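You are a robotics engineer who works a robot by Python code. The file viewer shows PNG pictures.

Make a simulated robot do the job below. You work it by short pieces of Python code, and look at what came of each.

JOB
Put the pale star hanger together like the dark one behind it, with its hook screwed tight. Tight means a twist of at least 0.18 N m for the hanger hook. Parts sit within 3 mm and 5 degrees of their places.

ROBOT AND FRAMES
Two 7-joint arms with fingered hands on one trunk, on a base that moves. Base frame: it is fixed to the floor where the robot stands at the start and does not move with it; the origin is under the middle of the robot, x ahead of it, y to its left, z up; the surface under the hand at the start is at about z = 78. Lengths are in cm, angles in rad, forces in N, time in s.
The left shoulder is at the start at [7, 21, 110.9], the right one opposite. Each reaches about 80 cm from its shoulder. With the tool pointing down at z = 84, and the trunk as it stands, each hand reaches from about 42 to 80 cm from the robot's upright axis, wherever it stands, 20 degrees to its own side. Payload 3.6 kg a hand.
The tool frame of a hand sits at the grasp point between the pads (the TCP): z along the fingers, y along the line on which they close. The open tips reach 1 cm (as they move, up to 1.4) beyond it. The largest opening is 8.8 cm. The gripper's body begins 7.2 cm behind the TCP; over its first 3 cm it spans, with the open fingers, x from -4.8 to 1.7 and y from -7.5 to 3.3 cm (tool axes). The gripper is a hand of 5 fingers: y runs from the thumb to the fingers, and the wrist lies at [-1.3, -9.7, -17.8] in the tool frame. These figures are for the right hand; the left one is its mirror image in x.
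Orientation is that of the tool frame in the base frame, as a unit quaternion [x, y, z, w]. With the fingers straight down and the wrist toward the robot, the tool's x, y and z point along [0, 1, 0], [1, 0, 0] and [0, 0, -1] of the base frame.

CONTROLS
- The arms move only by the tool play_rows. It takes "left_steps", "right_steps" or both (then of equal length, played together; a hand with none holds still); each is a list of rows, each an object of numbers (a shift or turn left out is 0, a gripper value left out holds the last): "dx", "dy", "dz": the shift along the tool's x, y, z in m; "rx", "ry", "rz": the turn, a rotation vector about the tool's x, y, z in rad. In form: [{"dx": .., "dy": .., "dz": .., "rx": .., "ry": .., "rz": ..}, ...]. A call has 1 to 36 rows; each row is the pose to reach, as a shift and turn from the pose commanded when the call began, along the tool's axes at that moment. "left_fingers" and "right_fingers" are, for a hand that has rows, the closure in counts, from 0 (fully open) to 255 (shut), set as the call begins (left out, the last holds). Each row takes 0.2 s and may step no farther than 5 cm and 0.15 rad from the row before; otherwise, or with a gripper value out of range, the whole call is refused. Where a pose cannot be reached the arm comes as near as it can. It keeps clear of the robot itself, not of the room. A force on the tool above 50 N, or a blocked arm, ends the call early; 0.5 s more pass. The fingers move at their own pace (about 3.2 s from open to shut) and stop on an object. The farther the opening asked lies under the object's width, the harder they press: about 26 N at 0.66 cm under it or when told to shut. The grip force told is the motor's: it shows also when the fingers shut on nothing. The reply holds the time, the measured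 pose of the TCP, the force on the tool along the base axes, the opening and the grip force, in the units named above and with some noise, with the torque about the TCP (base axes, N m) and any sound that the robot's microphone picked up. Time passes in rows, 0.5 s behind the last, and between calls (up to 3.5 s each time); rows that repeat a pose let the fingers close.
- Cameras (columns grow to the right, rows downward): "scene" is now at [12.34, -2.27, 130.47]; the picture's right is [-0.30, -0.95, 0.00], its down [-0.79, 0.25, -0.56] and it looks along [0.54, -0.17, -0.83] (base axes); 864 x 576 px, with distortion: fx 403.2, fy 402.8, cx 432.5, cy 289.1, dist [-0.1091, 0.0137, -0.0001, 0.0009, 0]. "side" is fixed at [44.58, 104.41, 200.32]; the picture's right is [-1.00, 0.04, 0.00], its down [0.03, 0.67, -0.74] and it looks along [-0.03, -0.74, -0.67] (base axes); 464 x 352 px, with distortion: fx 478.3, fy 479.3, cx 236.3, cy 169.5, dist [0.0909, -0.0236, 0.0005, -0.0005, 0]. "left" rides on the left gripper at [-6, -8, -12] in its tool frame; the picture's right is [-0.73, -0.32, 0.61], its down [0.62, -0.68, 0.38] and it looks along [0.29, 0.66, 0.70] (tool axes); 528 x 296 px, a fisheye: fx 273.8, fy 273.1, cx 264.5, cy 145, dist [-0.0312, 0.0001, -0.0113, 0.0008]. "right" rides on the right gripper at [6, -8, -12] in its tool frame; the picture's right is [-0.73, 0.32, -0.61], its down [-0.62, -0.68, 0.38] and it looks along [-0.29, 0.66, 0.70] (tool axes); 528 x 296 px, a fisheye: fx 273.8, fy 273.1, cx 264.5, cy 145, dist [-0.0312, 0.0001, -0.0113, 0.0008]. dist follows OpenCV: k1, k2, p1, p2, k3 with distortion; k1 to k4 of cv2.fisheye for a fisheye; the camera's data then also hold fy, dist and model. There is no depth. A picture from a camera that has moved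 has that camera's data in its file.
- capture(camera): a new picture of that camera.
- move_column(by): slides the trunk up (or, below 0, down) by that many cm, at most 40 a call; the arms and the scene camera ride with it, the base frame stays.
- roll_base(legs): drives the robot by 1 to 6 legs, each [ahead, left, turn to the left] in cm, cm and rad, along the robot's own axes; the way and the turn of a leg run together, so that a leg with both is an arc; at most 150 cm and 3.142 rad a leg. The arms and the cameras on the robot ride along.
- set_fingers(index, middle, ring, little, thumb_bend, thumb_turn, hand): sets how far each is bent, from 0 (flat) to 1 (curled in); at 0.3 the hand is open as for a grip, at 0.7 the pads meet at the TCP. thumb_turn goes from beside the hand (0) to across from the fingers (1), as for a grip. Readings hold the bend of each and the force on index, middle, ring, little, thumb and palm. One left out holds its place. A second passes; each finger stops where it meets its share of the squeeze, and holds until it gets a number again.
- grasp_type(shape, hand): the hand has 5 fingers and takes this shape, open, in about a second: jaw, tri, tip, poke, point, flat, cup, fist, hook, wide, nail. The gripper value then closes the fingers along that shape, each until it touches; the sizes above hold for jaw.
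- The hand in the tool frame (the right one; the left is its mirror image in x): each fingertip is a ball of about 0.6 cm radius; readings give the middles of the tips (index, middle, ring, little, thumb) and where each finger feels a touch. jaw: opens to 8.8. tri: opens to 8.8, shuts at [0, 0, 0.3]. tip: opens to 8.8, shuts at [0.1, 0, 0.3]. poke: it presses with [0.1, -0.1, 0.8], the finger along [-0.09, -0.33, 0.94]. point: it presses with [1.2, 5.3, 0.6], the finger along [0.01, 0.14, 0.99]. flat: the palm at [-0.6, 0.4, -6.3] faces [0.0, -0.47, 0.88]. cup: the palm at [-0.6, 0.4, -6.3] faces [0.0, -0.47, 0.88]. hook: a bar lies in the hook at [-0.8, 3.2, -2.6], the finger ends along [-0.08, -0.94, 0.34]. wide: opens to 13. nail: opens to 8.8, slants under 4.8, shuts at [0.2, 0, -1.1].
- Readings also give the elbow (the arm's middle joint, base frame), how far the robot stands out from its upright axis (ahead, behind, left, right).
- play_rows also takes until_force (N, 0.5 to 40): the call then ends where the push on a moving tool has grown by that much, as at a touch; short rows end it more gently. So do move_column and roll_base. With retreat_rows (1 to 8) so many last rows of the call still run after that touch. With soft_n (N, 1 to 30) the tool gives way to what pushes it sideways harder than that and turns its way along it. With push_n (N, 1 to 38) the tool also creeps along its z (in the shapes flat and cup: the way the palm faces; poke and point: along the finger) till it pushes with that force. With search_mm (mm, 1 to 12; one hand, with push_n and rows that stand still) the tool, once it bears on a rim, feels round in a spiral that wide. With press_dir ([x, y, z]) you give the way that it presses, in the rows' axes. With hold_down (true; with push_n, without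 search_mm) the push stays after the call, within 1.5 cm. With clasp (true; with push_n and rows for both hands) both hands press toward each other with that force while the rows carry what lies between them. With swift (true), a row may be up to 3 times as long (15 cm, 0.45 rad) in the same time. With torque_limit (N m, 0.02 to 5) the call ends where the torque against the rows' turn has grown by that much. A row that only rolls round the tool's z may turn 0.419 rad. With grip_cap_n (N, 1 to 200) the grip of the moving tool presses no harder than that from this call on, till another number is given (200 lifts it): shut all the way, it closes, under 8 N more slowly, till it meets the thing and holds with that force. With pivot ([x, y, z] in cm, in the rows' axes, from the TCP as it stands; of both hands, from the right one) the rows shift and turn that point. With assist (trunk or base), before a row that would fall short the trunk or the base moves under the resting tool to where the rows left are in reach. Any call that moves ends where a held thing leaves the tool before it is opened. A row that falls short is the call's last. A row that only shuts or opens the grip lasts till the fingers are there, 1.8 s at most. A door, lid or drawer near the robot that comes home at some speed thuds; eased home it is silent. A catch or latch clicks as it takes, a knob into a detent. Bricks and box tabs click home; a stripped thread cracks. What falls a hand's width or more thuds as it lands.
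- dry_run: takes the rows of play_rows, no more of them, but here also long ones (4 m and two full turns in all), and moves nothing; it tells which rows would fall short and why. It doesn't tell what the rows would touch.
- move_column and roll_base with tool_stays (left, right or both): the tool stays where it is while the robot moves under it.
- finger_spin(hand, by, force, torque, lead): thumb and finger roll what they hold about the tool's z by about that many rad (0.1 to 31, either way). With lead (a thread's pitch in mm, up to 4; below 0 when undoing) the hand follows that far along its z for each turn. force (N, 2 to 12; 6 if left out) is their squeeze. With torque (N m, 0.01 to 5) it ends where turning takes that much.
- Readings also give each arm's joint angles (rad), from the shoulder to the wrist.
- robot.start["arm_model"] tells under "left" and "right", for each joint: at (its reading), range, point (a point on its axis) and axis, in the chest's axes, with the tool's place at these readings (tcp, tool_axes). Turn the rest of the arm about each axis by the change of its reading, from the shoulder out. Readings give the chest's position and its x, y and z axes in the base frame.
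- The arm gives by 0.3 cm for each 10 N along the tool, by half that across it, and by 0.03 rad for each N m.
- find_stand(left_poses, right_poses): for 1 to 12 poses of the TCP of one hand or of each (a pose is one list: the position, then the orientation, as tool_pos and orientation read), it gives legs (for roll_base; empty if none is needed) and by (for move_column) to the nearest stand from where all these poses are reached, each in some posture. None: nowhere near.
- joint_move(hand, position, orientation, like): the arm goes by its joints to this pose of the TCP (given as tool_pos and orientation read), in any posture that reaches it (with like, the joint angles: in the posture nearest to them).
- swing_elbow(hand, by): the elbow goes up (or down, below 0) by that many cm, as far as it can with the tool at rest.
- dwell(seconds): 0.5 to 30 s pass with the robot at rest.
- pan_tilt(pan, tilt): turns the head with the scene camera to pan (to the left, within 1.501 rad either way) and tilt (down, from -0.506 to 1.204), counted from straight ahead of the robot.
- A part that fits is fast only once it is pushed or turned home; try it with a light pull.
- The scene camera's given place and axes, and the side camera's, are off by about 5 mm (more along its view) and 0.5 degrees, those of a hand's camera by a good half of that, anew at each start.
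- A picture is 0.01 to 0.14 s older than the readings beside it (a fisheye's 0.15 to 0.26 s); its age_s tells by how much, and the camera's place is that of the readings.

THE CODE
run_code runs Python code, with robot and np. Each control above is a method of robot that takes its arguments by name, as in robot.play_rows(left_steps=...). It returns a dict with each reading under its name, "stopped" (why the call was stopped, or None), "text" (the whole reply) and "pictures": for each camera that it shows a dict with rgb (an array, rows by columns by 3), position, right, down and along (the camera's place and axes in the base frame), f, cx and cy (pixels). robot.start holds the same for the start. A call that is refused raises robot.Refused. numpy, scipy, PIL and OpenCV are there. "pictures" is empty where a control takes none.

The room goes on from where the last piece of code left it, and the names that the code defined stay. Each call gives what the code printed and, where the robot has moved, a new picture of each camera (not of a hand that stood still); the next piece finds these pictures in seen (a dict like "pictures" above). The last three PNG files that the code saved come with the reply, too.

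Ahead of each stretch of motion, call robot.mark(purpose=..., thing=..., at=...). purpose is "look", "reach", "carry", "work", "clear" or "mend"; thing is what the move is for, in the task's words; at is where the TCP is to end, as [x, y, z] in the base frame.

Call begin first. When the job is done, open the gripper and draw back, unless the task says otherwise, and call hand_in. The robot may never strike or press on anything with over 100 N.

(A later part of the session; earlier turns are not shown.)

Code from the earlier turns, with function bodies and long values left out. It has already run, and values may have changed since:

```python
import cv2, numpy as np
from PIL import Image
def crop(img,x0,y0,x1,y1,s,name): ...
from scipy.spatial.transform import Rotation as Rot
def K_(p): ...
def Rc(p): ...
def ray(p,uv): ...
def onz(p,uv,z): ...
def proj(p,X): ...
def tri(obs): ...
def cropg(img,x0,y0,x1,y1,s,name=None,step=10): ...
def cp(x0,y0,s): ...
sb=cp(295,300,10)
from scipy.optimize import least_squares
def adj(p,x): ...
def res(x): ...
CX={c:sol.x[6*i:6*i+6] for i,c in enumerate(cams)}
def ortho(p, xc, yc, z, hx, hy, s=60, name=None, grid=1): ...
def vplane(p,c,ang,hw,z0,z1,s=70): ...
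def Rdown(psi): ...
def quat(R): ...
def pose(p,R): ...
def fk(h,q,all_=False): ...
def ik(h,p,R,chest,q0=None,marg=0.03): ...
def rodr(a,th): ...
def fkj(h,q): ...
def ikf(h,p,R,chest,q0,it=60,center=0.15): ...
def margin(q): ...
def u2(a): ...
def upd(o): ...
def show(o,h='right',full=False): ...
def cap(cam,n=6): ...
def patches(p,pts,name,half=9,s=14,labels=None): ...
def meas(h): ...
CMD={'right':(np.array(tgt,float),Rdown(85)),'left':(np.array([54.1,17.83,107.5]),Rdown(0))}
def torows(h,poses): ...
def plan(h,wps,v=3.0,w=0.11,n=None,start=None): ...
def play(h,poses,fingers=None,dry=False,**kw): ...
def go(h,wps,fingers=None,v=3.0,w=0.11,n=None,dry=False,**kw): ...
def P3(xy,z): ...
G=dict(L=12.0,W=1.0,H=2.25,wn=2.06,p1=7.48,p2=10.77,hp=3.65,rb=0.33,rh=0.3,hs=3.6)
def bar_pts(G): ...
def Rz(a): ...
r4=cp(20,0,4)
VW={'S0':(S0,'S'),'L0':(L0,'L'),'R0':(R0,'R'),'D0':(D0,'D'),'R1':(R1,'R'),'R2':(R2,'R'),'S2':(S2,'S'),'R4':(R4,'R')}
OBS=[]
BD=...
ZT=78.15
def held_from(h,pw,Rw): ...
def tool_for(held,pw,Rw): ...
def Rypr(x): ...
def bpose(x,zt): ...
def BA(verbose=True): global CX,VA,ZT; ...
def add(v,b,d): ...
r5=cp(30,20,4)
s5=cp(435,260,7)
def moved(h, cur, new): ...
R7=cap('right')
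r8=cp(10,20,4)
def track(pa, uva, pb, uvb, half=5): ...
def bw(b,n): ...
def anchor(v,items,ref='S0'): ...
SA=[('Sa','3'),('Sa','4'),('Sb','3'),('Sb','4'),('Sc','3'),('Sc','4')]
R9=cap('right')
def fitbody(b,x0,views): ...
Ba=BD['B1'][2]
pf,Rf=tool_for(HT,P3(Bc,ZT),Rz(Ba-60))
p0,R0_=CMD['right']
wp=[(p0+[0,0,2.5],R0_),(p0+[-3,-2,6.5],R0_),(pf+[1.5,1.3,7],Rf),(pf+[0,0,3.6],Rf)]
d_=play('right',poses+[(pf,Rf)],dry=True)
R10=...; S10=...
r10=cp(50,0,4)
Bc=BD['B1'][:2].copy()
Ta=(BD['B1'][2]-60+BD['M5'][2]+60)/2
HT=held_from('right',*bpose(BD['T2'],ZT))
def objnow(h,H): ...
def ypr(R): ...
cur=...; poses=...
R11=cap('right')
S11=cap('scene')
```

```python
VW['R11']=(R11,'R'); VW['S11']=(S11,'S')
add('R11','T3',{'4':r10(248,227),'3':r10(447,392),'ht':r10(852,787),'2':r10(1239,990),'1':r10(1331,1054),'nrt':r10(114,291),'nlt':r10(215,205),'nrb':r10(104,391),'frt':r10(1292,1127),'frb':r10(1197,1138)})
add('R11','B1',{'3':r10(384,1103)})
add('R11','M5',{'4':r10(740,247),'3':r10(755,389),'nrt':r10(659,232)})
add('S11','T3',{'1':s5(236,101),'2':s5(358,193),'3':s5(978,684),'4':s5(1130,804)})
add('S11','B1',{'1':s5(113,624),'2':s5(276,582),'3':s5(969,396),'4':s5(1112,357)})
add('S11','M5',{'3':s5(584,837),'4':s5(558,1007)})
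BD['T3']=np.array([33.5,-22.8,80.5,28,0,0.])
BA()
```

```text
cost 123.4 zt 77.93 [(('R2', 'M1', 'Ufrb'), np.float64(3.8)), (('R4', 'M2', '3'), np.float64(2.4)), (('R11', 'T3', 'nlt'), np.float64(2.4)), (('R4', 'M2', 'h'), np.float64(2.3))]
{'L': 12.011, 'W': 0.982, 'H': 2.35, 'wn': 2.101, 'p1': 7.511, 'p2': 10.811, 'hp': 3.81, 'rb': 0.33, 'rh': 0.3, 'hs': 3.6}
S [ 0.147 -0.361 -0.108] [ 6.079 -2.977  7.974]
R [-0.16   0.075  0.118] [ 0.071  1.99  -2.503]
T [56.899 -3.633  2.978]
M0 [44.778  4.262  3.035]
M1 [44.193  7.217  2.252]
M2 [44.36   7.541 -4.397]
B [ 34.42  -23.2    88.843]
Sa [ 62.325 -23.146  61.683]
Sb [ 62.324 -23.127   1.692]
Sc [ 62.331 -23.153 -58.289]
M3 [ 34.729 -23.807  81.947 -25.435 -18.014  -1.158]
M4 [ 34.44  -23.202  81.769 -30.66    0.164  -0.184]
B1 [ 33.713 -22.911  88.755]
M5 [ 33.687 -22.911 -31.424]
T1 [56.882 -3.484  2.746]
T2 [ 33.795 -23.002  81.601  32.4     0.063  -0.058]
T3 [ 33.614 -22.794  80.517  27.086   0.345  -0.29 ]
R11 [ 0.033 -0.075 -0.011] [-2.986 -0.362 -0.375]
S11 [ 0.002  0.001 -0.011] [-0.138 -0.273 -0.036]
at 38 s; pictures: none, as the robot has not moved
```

```python
Bc=BD['B1'][:2].copy(); Ta=(BD['B1'][2]-60+BD['M5'][2]+60)/2
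HT=held_from('right',*bpose(BD['T3'],ZT)); cur=objnow('right',HT)
poses=[moved('right',cur,(P3(Bc,z),Rz(Ta))) for z in (80.52,80.4,80.2,79.95,79.7,79.4,79.15,78.95,78.8)]
o=play('right',poses,until_force=3); show(o)
cur=objnow('right',HT); print(cur[0],ypr(cur[1]))
R12=cap('right'); S12=cap('scene'); R12['tool']=meas('right')
cropg(255*(R12['f32']/255)**0.7,50,0,410,296,4,'a.png',20)
cropg(S12['f32'],435,260,610,425,7,'b.png',10)
```

```text
rows 9 err [ 0.033 -0.001  0.416] [0.064 0.226 0.166]
t 39.9 stopped: stopped in row 9 (right hand): the force on the tool changed by as much as was asked; the commanded pose now lies on the row's line, as far along as the tool got
  tool_pos [33.66, -22.95, 81.41]
  orientation [-0.232, 0.973, 0.003, 0.0]
  contact_force [-0.5, -0.3, -1.0]
  moment [0.0, 0.03, 0.01]
  width 1.72
  gripper_force 14.3
  bend [0.64, 0.64, 1.0, 1.0, 0.62, 1.0]
  finger forces [5.8, 6.2, 0.0, 0.0, 12.4, 0.0]
  fingertips [[0.72, 1.37, 0.33], [-0.68, 1.3, 0.14], [-2.12, -0.3, -5.53], [-3.13, -0.55, -6.08], [-0.06, -1.42, 0.23]]
  joint angles [1.276, 1.288, -1.632, 2.075, 1.997, -1.15, -1.449]
  chest [0.4, -0.02, 110.76]
  * right_touch [[0.73, 0.88, 0.28], [-0.75, 0.89, 0.36], None, None, [-0.05, -1.15, 0.19]]
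  * right joints allow a turn about the tool's z of [1.396, -2.618]
  * stopped in row 9 (right hand) the force on the tool changed by as much as was asked; the commanded pose now lies on the row's line, as far along as the tool got
[ 33.743 -22.904  79.288] [28.727  0.115  0.123]
at 40 s; pictures: scene, right, side, a.png, b.png
```

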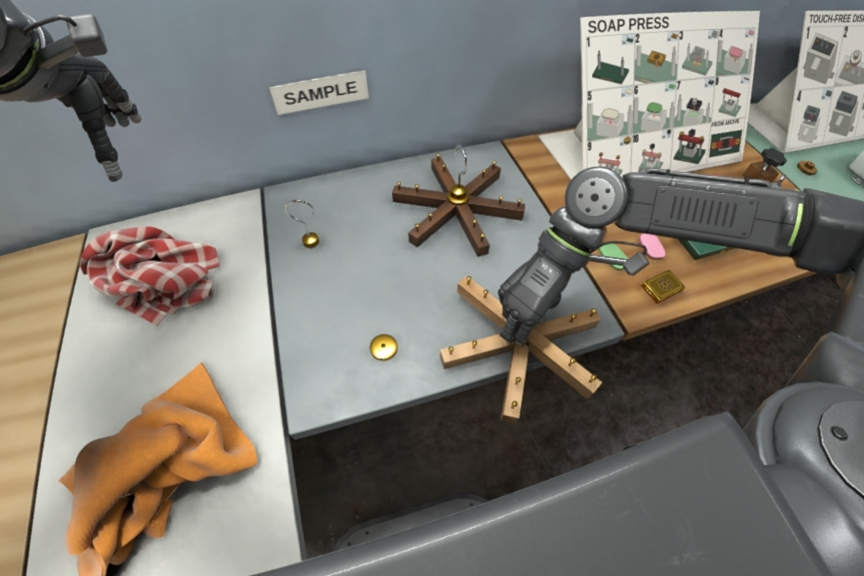

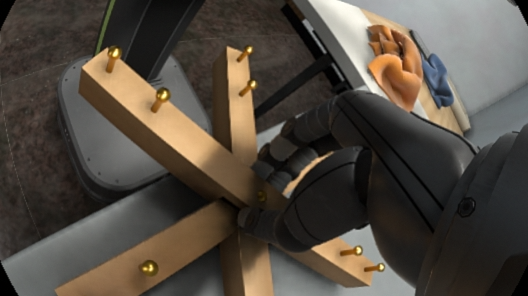

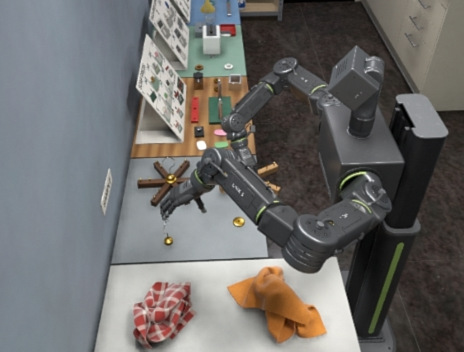

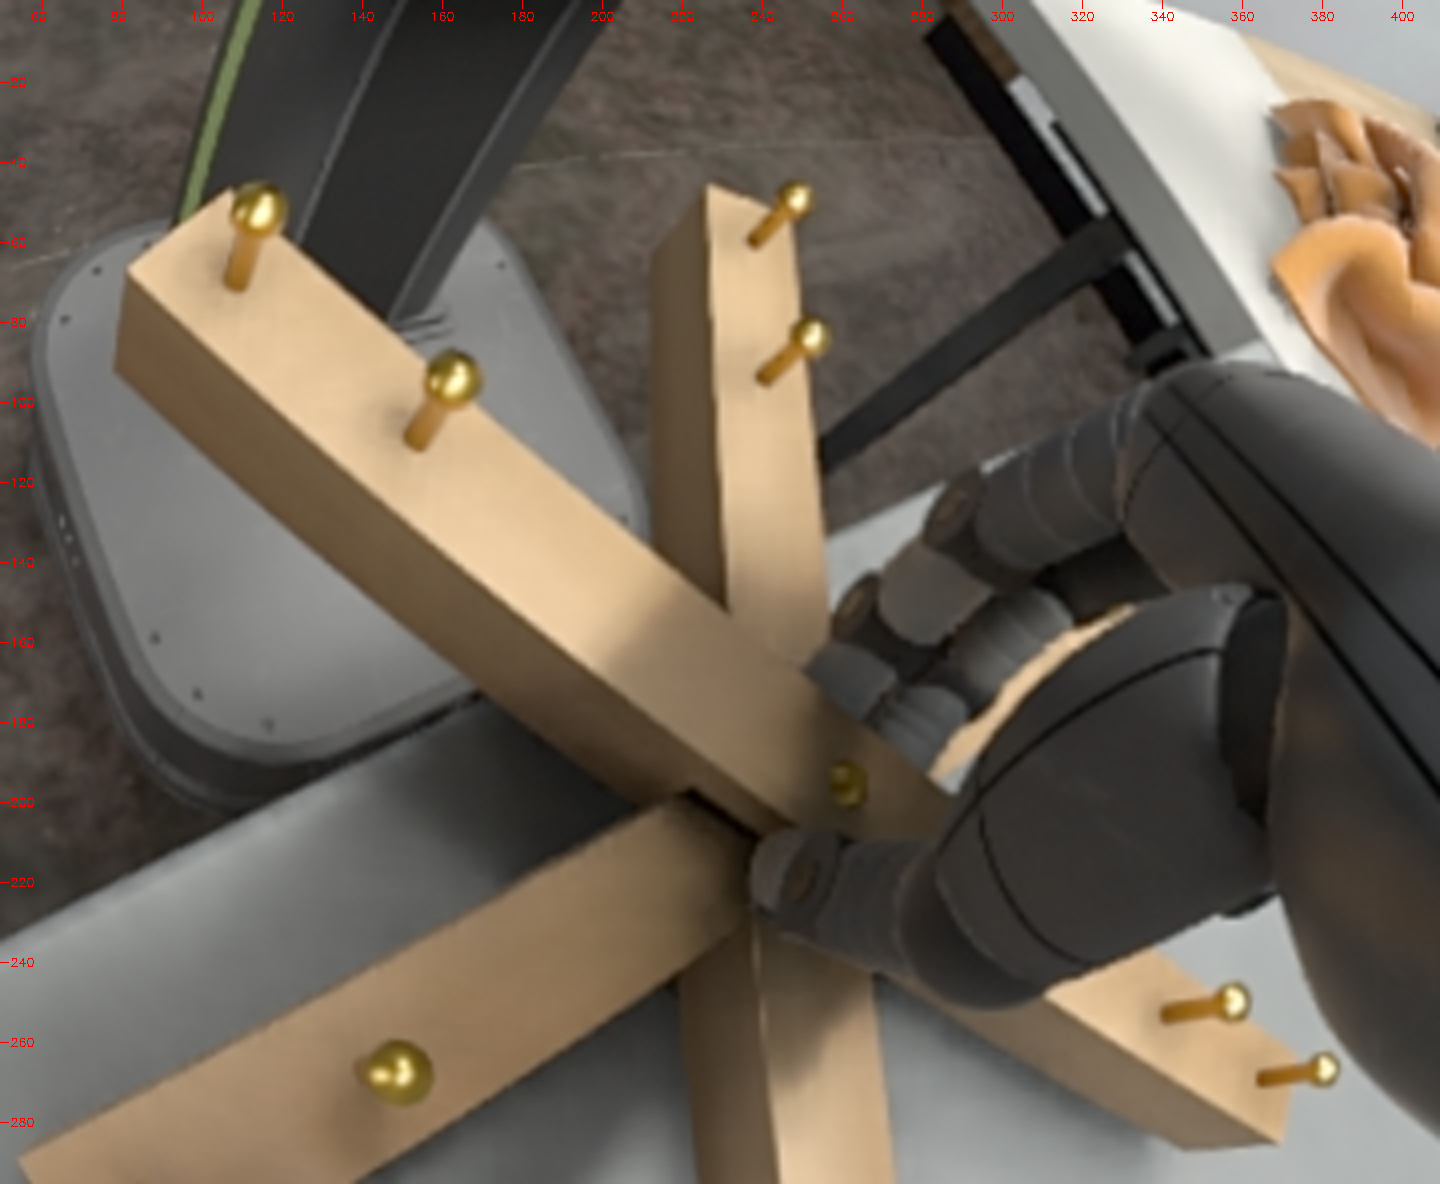

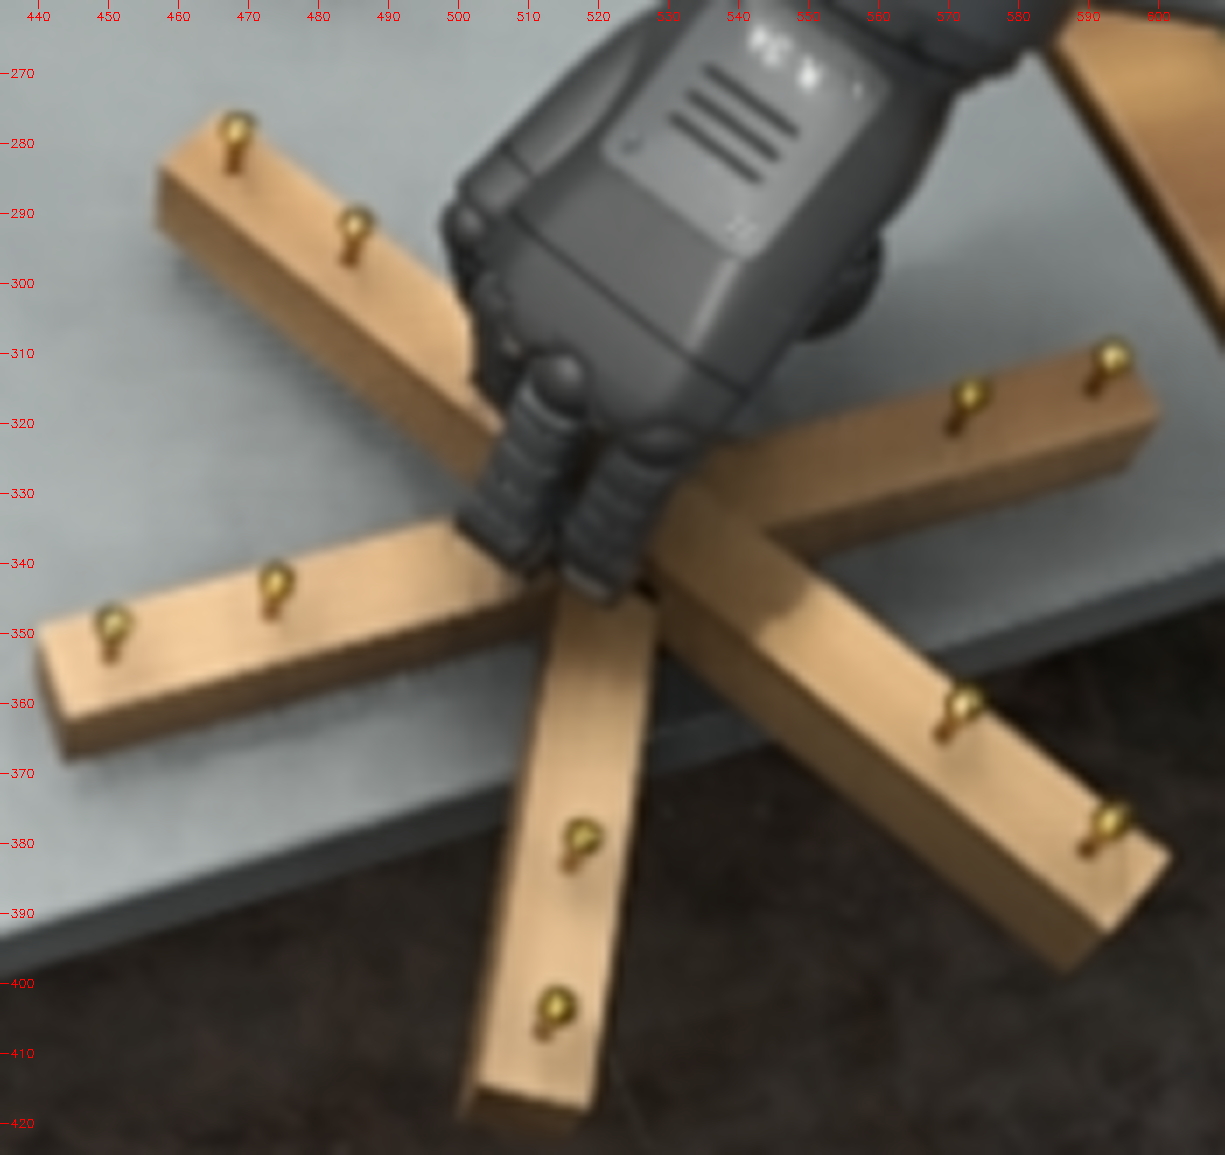

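```python
VW['S12']=(S12,'S')
add('S12','T4',{'1':s5(236,130),'2':s5(355,224),'3':s5(963,704),'4':s5(1110,820)})
add('S12','B2',{'1':s5(113,623),'2':s5(276,581),'3':s5(969,395),'4':s5(1112,357)})
pa=adj(S12,CX['S'])
a=onz(pa,[s5(236,130),s5(1110,820)],83.08); b=onz(pa,[s5(113,623),s5(1112,357)],81.74)
ya=np.degrees(np.arctan2(*(a[0]-a[1])[1::-1])); yb=np.degrees(np.arctan2(*(b[0]-b[1])[1::-1])); print(a.mean(0),ya,b.mean(0),yb)
OBS[:]=[o_ for o_ in OBS if o_[0]!='S12']; del VW['S12']
dy=float(np.clip(yb-60.1-ya,-1.5,1.5))
p,R=CMD['right']
o=play('right',[(p-[0,0,0.12],Rz(dy)@R)]); 
o=play('right',[CMD['right']],fingers=170); show(o)
R13=cap('right'); S13=cap('scene'); R13['tool']=meas('right')
cropg(255*(R13['f32']/255)**0.7,50,0,410,296,4,'a.png',20)
cropg(S13['f32'],435,260,610,425,7,'b.png',10)
```

```text
[ 33.725 -22.895  83.08 ] 27.509845923598686 [ 33.717 -22.917  81.74 ] 88.61612738845426
rows 1 err [-0.02  0.    0.11] [-0.05   0.197 -0.007]
rows 1 err [-0.03  0.04  0.11] [ 0.089  0.113 -0.007]
t 42.3 stopped: None
  tool_pos [33.63, -22.91, 81.4]
  orientation [-0.239, 0.971, 0.003, 0.001]
  contact_force [0.7, -0.3, 2.3]
  moment [-0.04, -0.04, -0.01]
  width 3.16
  gripper_force 0.0
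  bend [0.57, 0.57, 0.96, 0.97, 0.55, 1.0]
  finger forces [0.0, 0.0, 0.1, 0.0, 2.1, 0.0]
  fingertips [[0.78, 2.12, 0.36], [-0.69, 2.01, 0.36], [-2.03, -0.55, -4.8], [-3.04, -0.68, -5.24], [0.0, -2.24, 0.21]]
  joint angles [1.276, 1.281, -1.63, 2.072, 1.998, -1.159, -1.459]
  chest [0.38, 0.0, 110.77]
  * left_mean force [-0.06, 0.12, 0.08]
  * right_mean force [-0.1, 0.55, 1.78]
  * right_touch [None, None, None, None, [-0.2, -2.53, 1.01]]
  * right joints allow a turn about the tool's z of [1.396, -2.618]
at 42 s; pictures: scene, right, side, a.png, b.png
```

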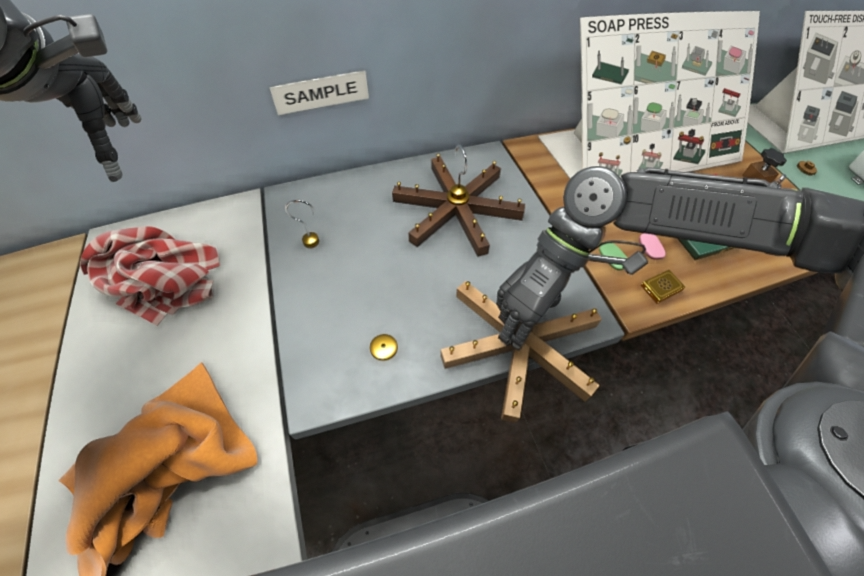

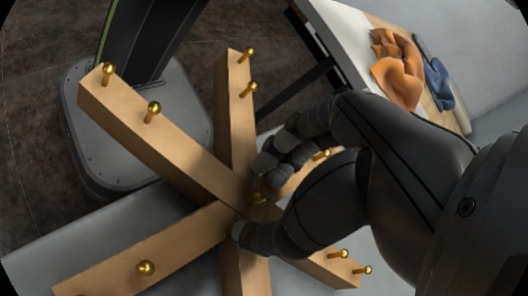

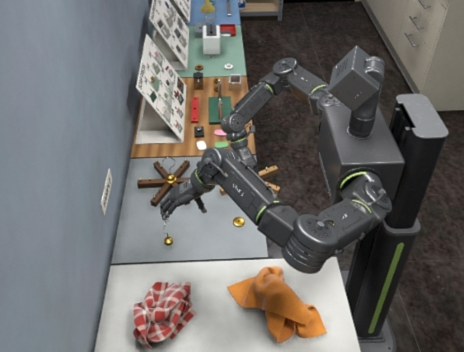

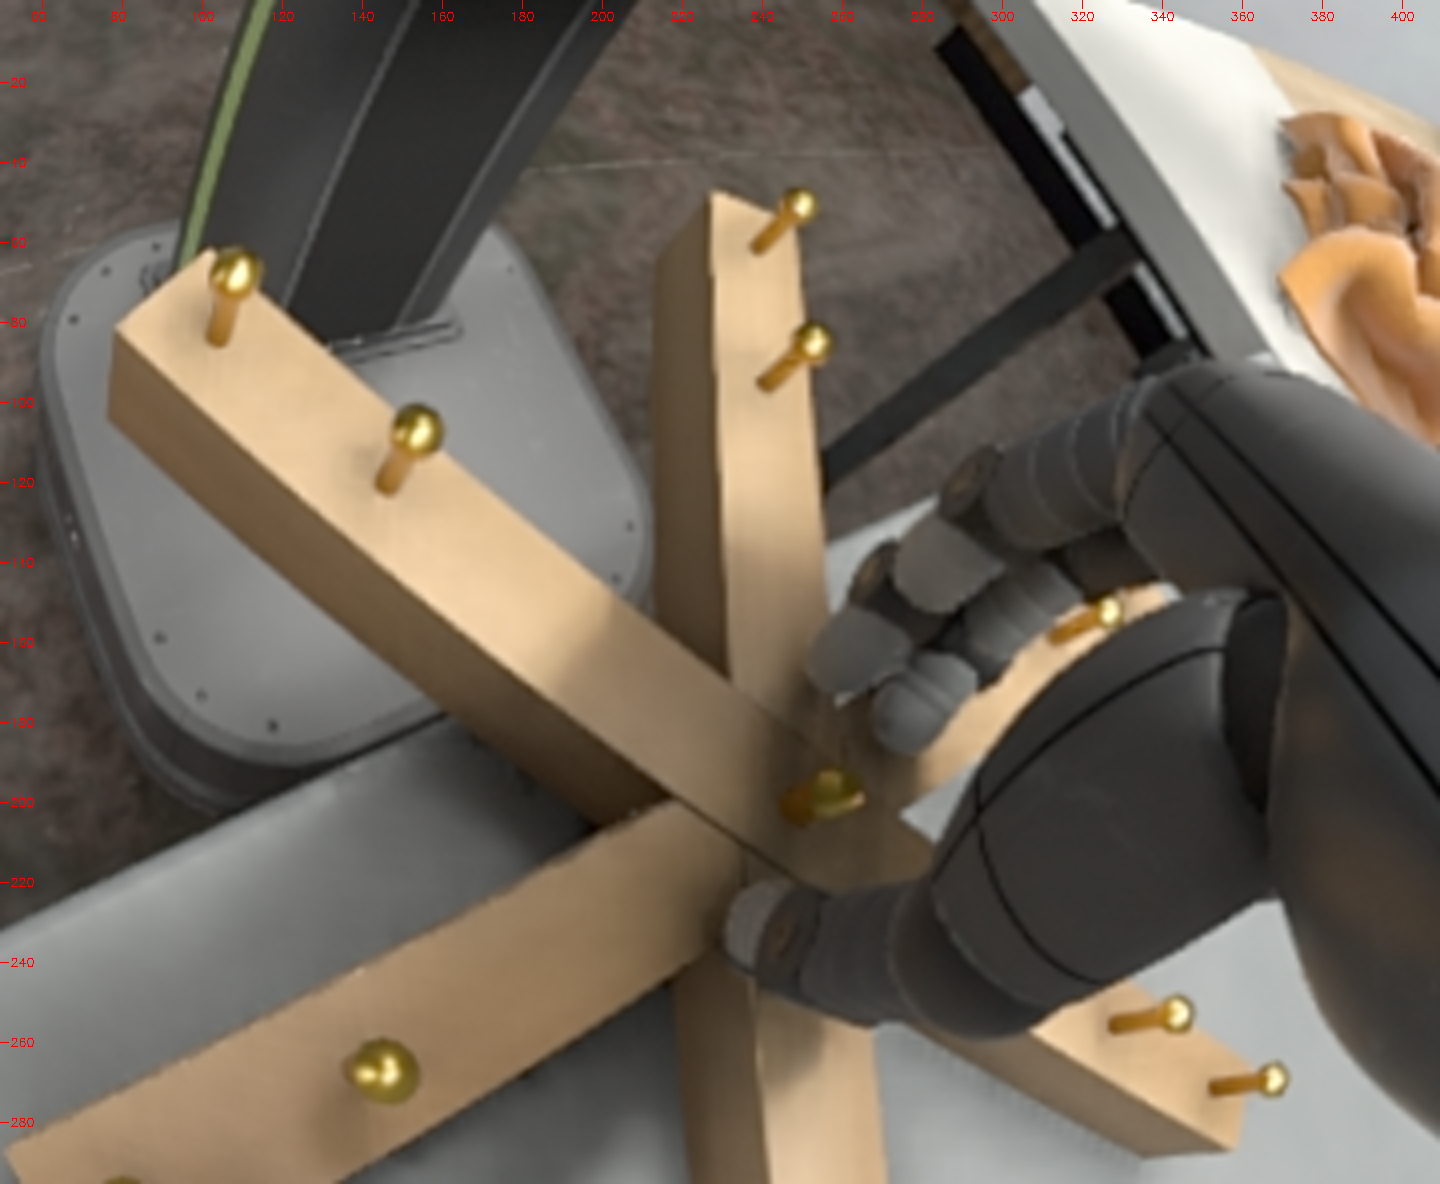

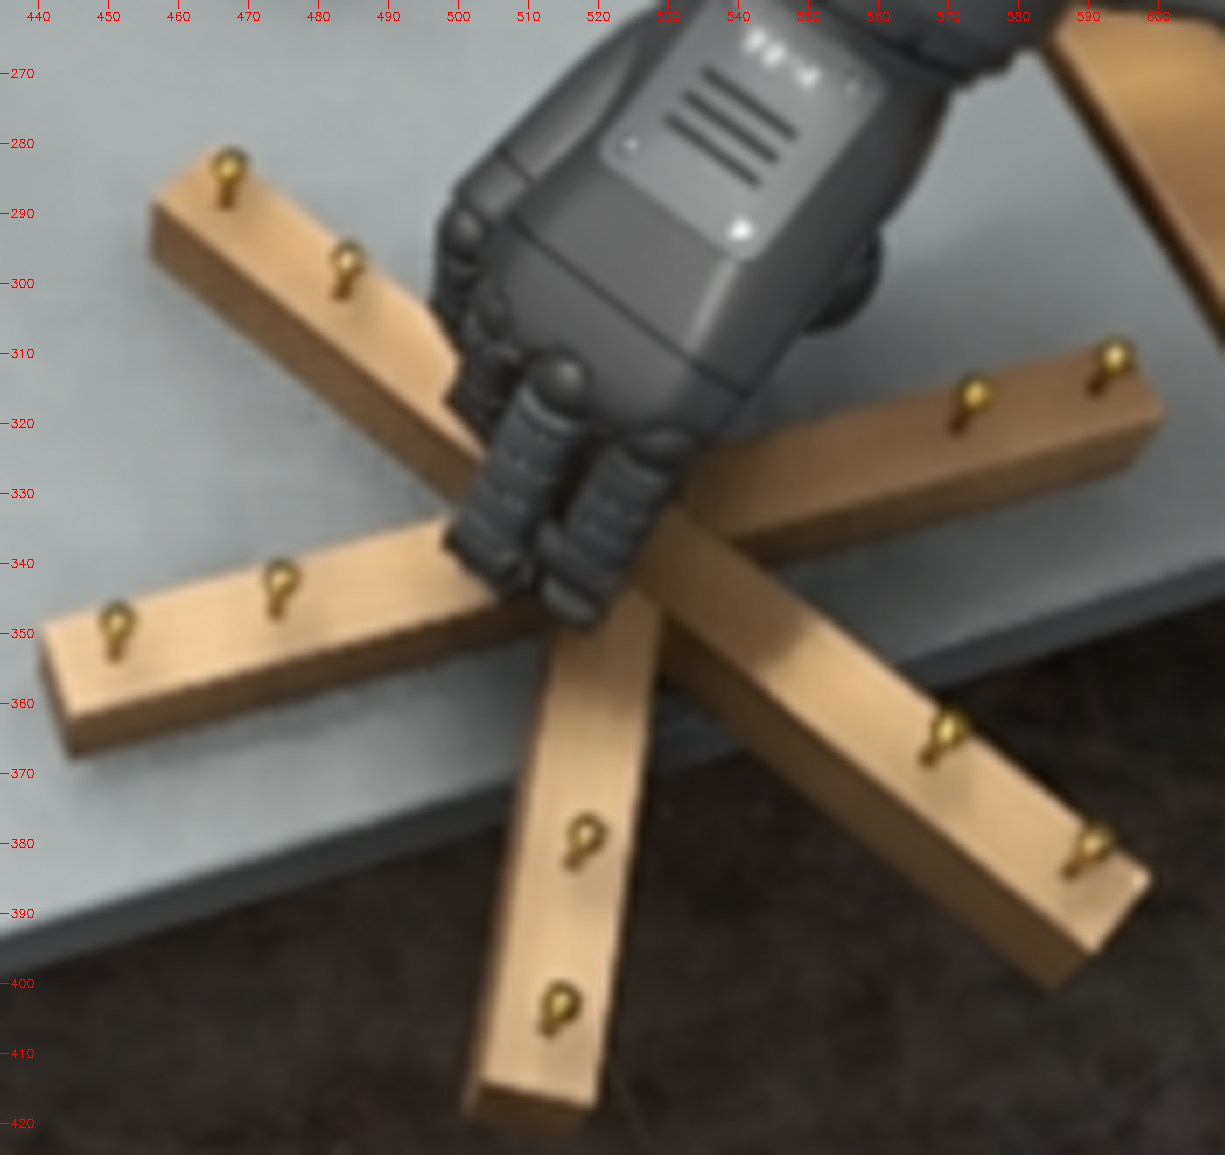

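```python
Dh,rs=tri([(VA['R6'],r5(753,106)),(VA['R5'],r5(808,47)),(VA['S0'],sb(884,457)),(VA['R1'],(72.0,209.6)),(VA['R8'],r8(140,116)),(VA['R9'],r4(112,62))]); print(Dh,rs)
def overlay(p,curves,pad=8,s=12,gam=1.0,box=None):
    uvs=[proj(p,c) for c in curves]; al=np.vstack(uvs)
    x0,y0=np.floor(al.min(0)-pad).astype(int); x1,y1=np.ceil(al.max(0)+pad).astype(int)
    if box: x0,y0,x1,y1=box
    M=np.array([[1/s,0,x0-0.5+0.5/s],[0,1/s,y0-0.5+0.5/s]])
    c=cv2.warpAffine(255*(p['f32']/255)**gam,M,(int((x1-x0)*s),int((y1-y0)*s)),flags=cv2.INTER_CUBIC|cv2.WARP_INVERSE_MAP)
    c=np.clip(c,0,255).astype(np.uint8).copy()
    cols=[(255,0,0),(0,0,255),(0,200,0),(255,0,255),(0,200,200)]
    for i,uv in enumerate(uvs):
        for u,v in uv: cv2.circle(c,(int((u-x0+0.5)*s),int((v-y0+0.5)*s)),1,cols[i%5],-1)
    return c
def circ(c,r,z,n=40,R=np.eye(3)):
    a=np.linspace(0,2*np.pi,n,endpoint=False); return np.array(c)+np.c_[r*np.cos(a),r*np.sin(a),np.full(n,z)]@R.T
def hcat(ims,name=None):
    H=max(i.shape[0] for i in ims); o=np.hstack([np.pad(i,((0,H-i.shape[0]),(0,4),(0,0))) for i in ims])
    if name: Image.fromarray(o).save(name)
    return o
c=P3(Dh,ZT)
hcat([overlay(VA[v],[circ(c,2.0,0),circ(c,2.0,0.5),circ(c,0.3,0.8,12)],pad=4,s=s) for v,s in (('R9',10),('R6',12),('R1',8))],'a.png')
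c=P3((61.78,3.67),ZT)
R7a=adj(R7,CX['R'])
hcat([overlay(p,[circ(c,1.4,0,24),circ(c,1.4,1.2,24),circ(c,0.18,1.8,6)],pad=4,s=s) for p,s in ((VA['R8'],10),(VA['R2'],9),(R7a,14),(VA['R5'],14))],'b.png')
print('stud top',tri([(R7a,r5(652,480)),(adj(R13,CX['R']),r10(848,792)),(VA['S0'],(525.0,324.6))]))
```

```text
[38.628 -3.645 78.727] [0.05 0.01 0.01 0.03 0.03 0.05]
stud top (array([ 34.163, -23.208,  81.813]), array([0.18, 0.32, 0.17]))
at 42 s; pictures: a.png, b.png
```

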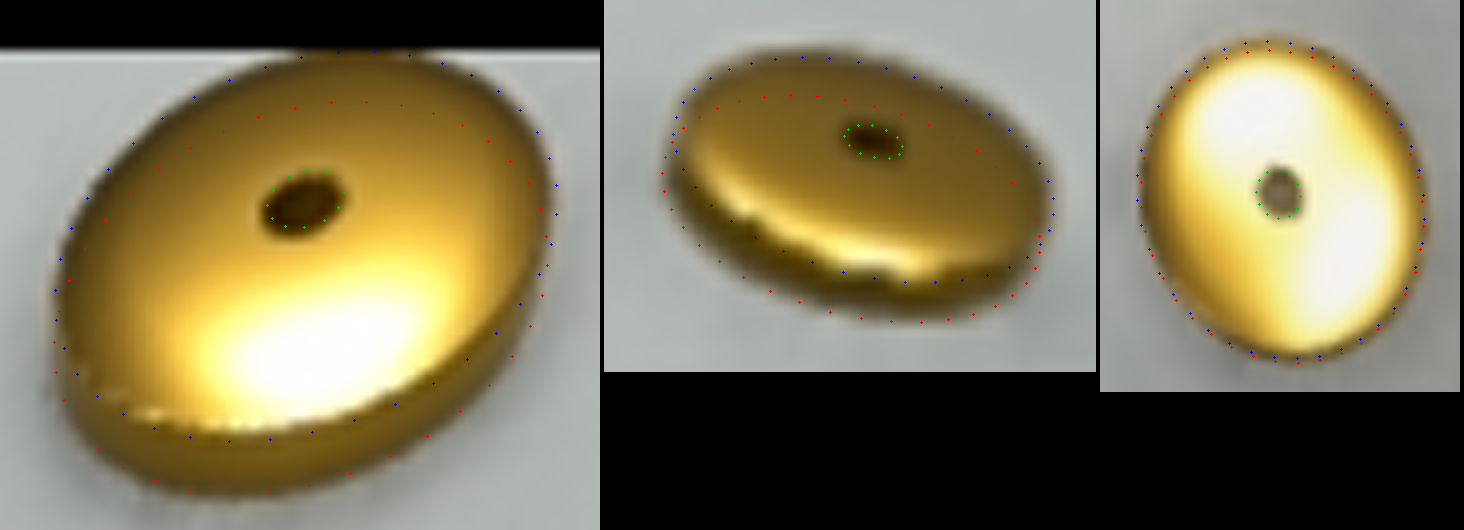

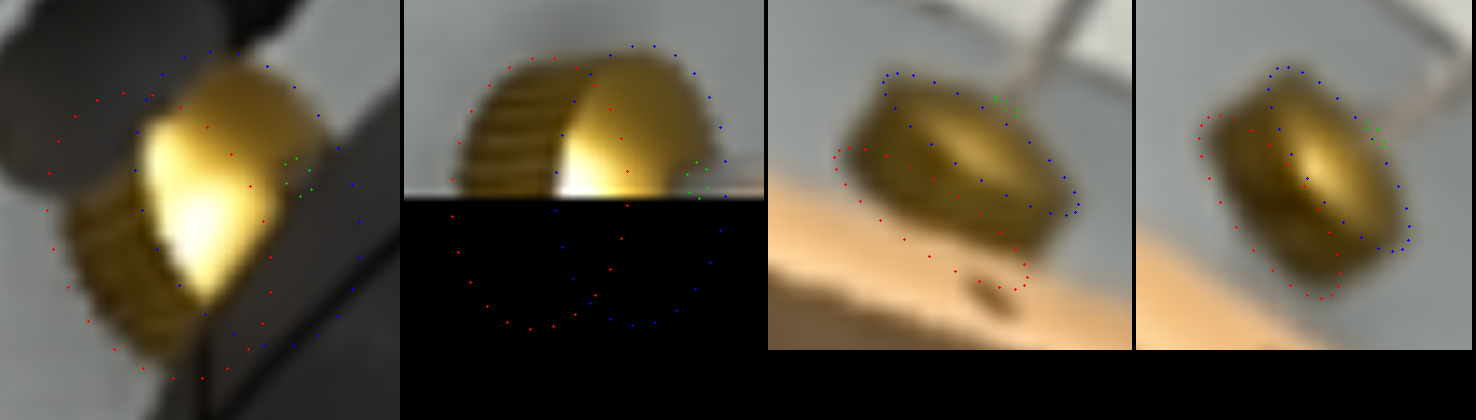

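```python
Dc=Dh[:2].copy()
robot.mark(purpose='reach',thing='brass disc of the pale hanger',at=[float(Dc[0]),float(Dc[1]),79.0])
def Rt(axis,deg): return Rot.from_euler(axis,deg,degrees=True).as_matrix()
Rg=Rdown(82)@Rt('x',1.5); print(Rg@[0,2.5,0])
p0,R0_=CMD['right']
o=play('right',[(p0+[0,0,0.6],R0_)])
wp=[(p0+[0,0.3,3.3],R0_),(P3(Dc+[-0.3,-1.5],85),Rg),(P3(Dc,81.0),Rg)]
poses=plan('right',wp,v=2.8)
d_=play('right',poses+[(P3(Dc,78.9),Rg)],dry=True)
if d_['text'].startswith('every'):
    o=play('right',poses,fingers=92); show(o)
    R14=cap('right'); S14=cap('scene'); R14['tool']=meas('right')
    c=P3(Dc,ZT)
    hcat([overlay(adj(R14,CX['R']),[circ(c,1.97,0),circ(c,1.97,0.55),circ(c,0.3,0.8,12)],pad=25,s=8)],'a.png')
    cropg(S14['f32'],435,260,610,425,7,'b.png',10)
```

```text
[ 0.348  2.475 -0.065]
rows 1 err [-0.09  0.05 -0.1 ] [ 0.034  0.336 -0.006]
every row is in reach
right fingertips at the last pose, as now bent (base frame): [[38.2, -1.5, 78.5], [39.6, -1.8, 78.5], [40.6, -4.4, 83.4], [41.6, -4.6, 84.0], [38.3, -5.8, 78.7]]
rows 11 err [-0.138  0.065 -0.05 ] [-0.098  0.133  0.088]
t 45.9 stopped: None
  tool_pos [38.49, -3.58, 80.95]
  orientation [0.069, 0.998, -0.014, -0.002]
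  contact_force [-0.6, 0.3, 0.7]
  moment [-0.03, -0.03, 0.0]
  width 5.48
  gripper_force 0.1
  bend [0.45, 0.45, 0.95, 0.96, 0.45, 0.99]
  finger forces [0.0, 0.1, 0.1, 0.0, 0.0, 0.1]
  fingertips [[0.7, 3.42, 0.3], [-0.65, 3.42, 0.32], [-2.11, -0.59, -4.58], [-3.11, -0.72, -5.16], [-0.02, -3.51, 0.25]]
  joint angles [1.319, 0.778, -1.691, 2.121, 1.302, -0.798, -0.075]
  chest [0.34, 0.02, 110.84]
  * right joints allow a turn about the tool's z of [1.047, -2.967]
at 46 s; pictures: scene, right, side, a.png, b.png
```

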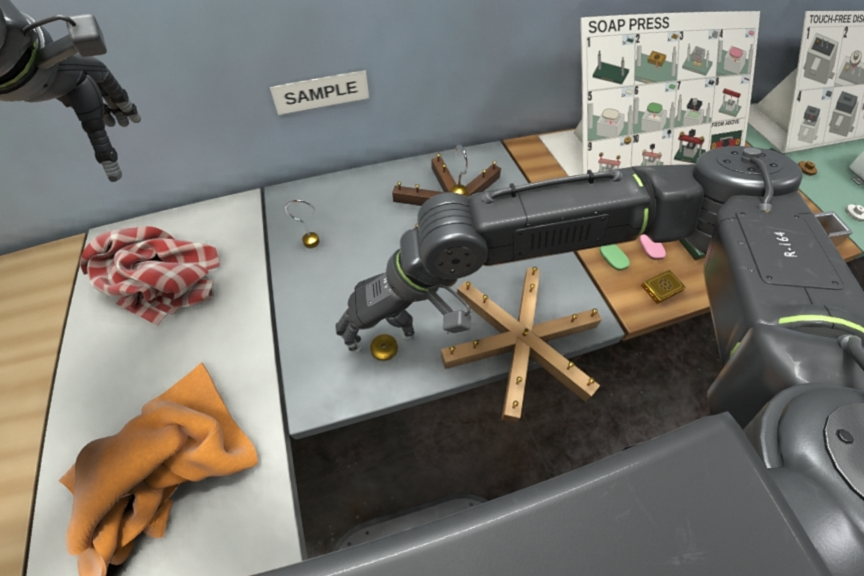

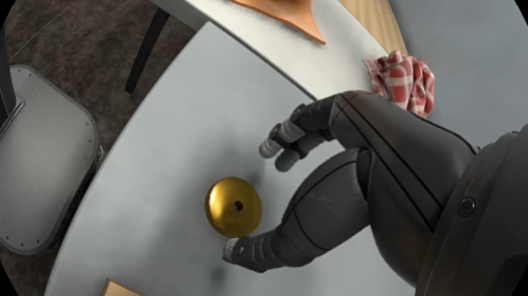

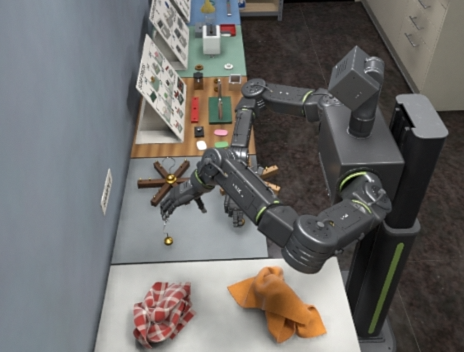

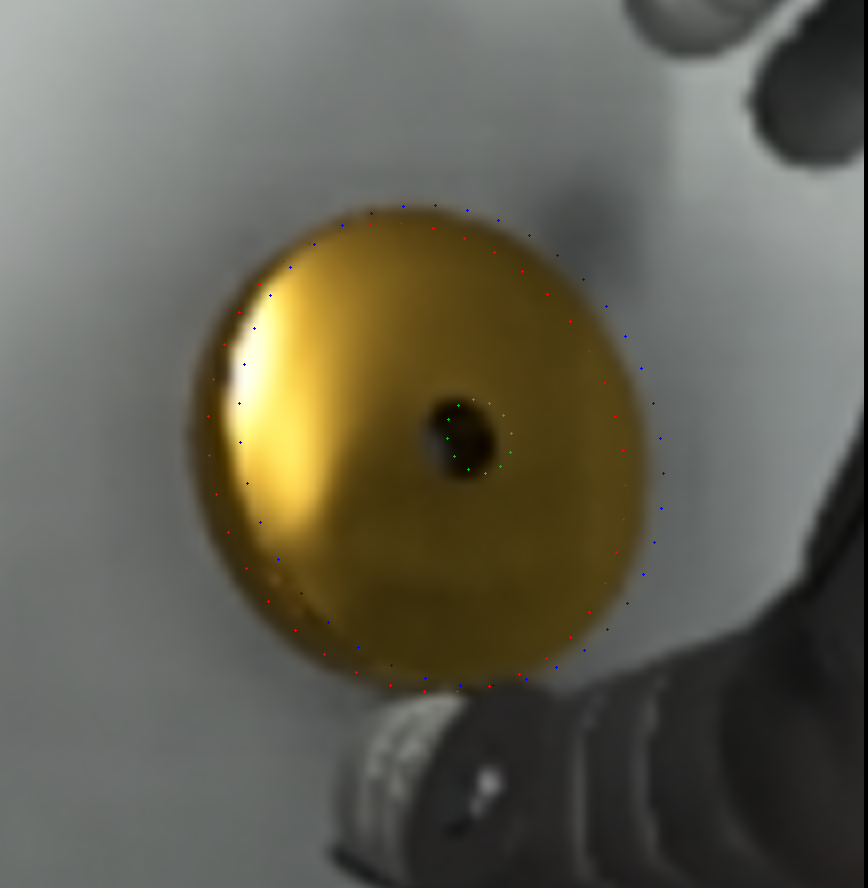

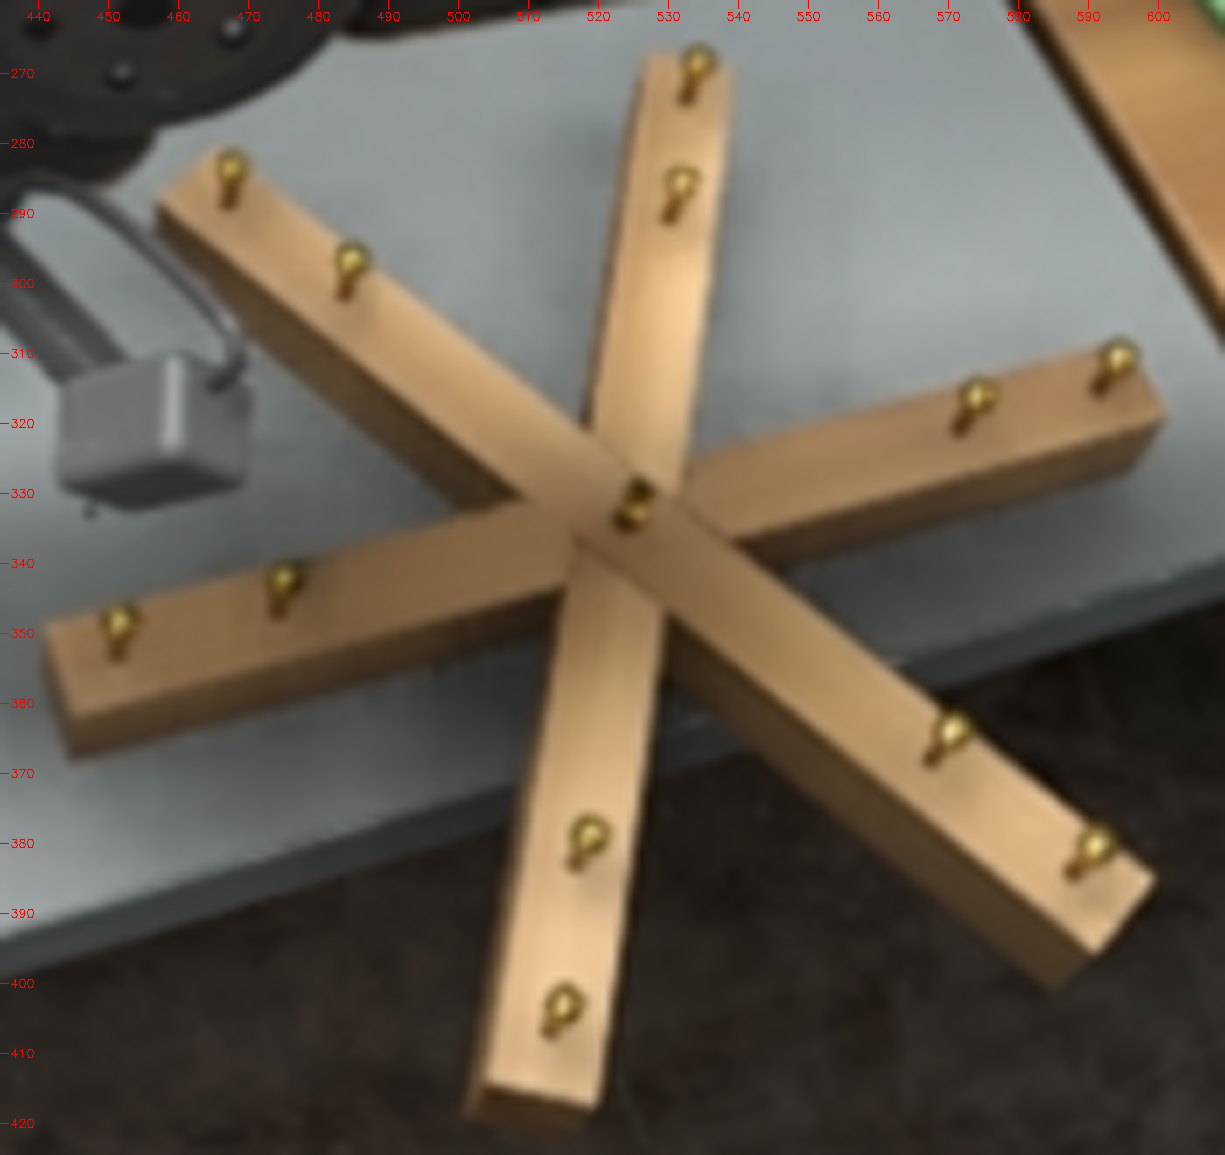

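```python
p0,Rg=CMD['right']
tg=Dc+[-0.05,0.0]
poses=[(P3(tg,z),Rg) for z in (80.4,79.9,79.5,79.2,79.05,78.9,78.78,78.66,78.55)]
o=play('right',poses,until_force=2); show(o)
```

```text
rows 9 err [-0.098  0.185  0.58 ] [ 0.015  0.124 -0.034]
t 47.9 stopped: stopped in row 7 (right hand): the force on the tool changed by as much as was asked; the commanded pose now lies on the row's line, as far along as the tool got
  tool_pos [38.48, -3.46, 79.13]
  orientation [0.07, 0.997, -0.013, -0.002]
  contact_force [-0.6, -0.2, 1.0]
  moment [0.03, 0.0, 0.01]
  width 5.52
  gripper_force 0.1
  bend [0.45, 0.45, 0.95, 0.96, 0.45, 0.99]
  finger forces [0.0, 1.3, 0.0, 0.1, 0.0, 0.1]
  fingertips [[0.7, 3.42, 0.3], [-0.65, 3.42, 0.32], [-2.11, -0.59, -4.58], [-3.11, -0.72, -5.16], [-0.02, -3.51, 0.25]]
  joint angles [1.279, 0.764, -1.705, 2.091, 1.264, -0.771, -0.084]
  chest [0.34, 0.0, 110.84]
  * right_touch [None, [-0.96, 3.3, 0.95], None, None, None]
  * right joints allow a turn about the tool's z of [1.047, -2.967]
  * stopped in row 7 (right hand) the force on the tool changed by as much as was asked; the commanded pose now lies on the row's line, as far along as the tool got
at 48 s; pictures: scene, right, side
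```

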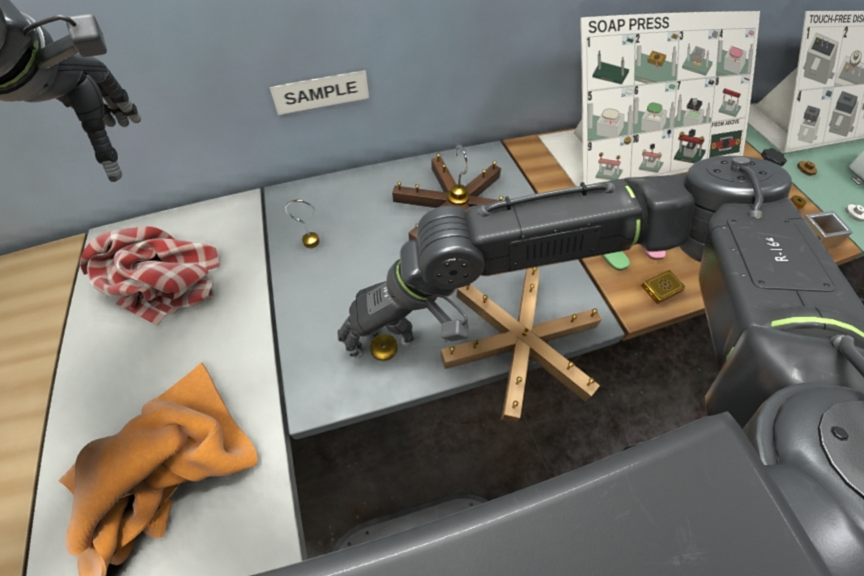

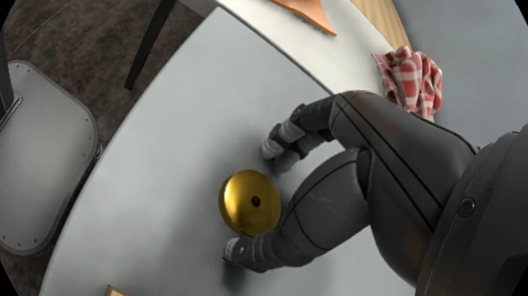

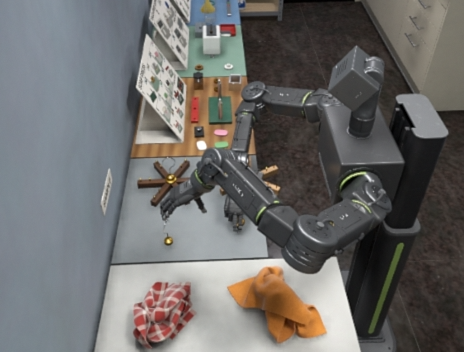

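```python
o=play('right',[CMD['right']],fingers=255,grip_cap_n=7); show(o)
R15=cap('right'); S15=cap('scene'); R15['tool']=meas('right')
cropg(255*(R15['f32']/255)**0.7,200,140,310,260,10,'a.png',10)
```

```text
rows 1 err [ 0.15 -0.03  0.07] [-0.106  0.019  0.09 ]
t 49.8 stopped: None
  tool_pos [38.63, -3.49, 79.2]
  orientation [0.069, 0.998, -0.014, -0.001]
  contact_force [0.6, -0.1, 0.6]
  moment [-0.03, 0.01, -0.02]
  width 3.3
  gripper_force 6.3
  bend [0.55, 0.56, 0.98, 0.99, 0.55, 1.0]
  finger forces [2.8, 2.8, 0.0, 0.0, 5.1, 0.0]
  fingertips [[0.66, 2.16, 0.32], [-0.82, 2.19, 0.3], [-1.99, -0.63, -5.13], [-3.06, -0.68, -5.63], [0.06, -2.5, 0.32]]
  joint angles [1.279, 0.766, -1.705, 2.087, 1.267, -0.771, -0.089]
  chest [0.35, 0.02, 110.84]
  * left_mean force [-0.03, 0.05, -0.14]
  * right_mean force [-0.14, -0.06, 0.7]
  * right_touch [[0.62, 1.8, 0.48], [-0.67, 1.78, 0.37], None, None, [-0.03, -1.94, 0.25]]
  * right joints allow a turn about the tool's z of [1.047, -2.967]
at 50 s; pictures: scene, right, side, a.png
```

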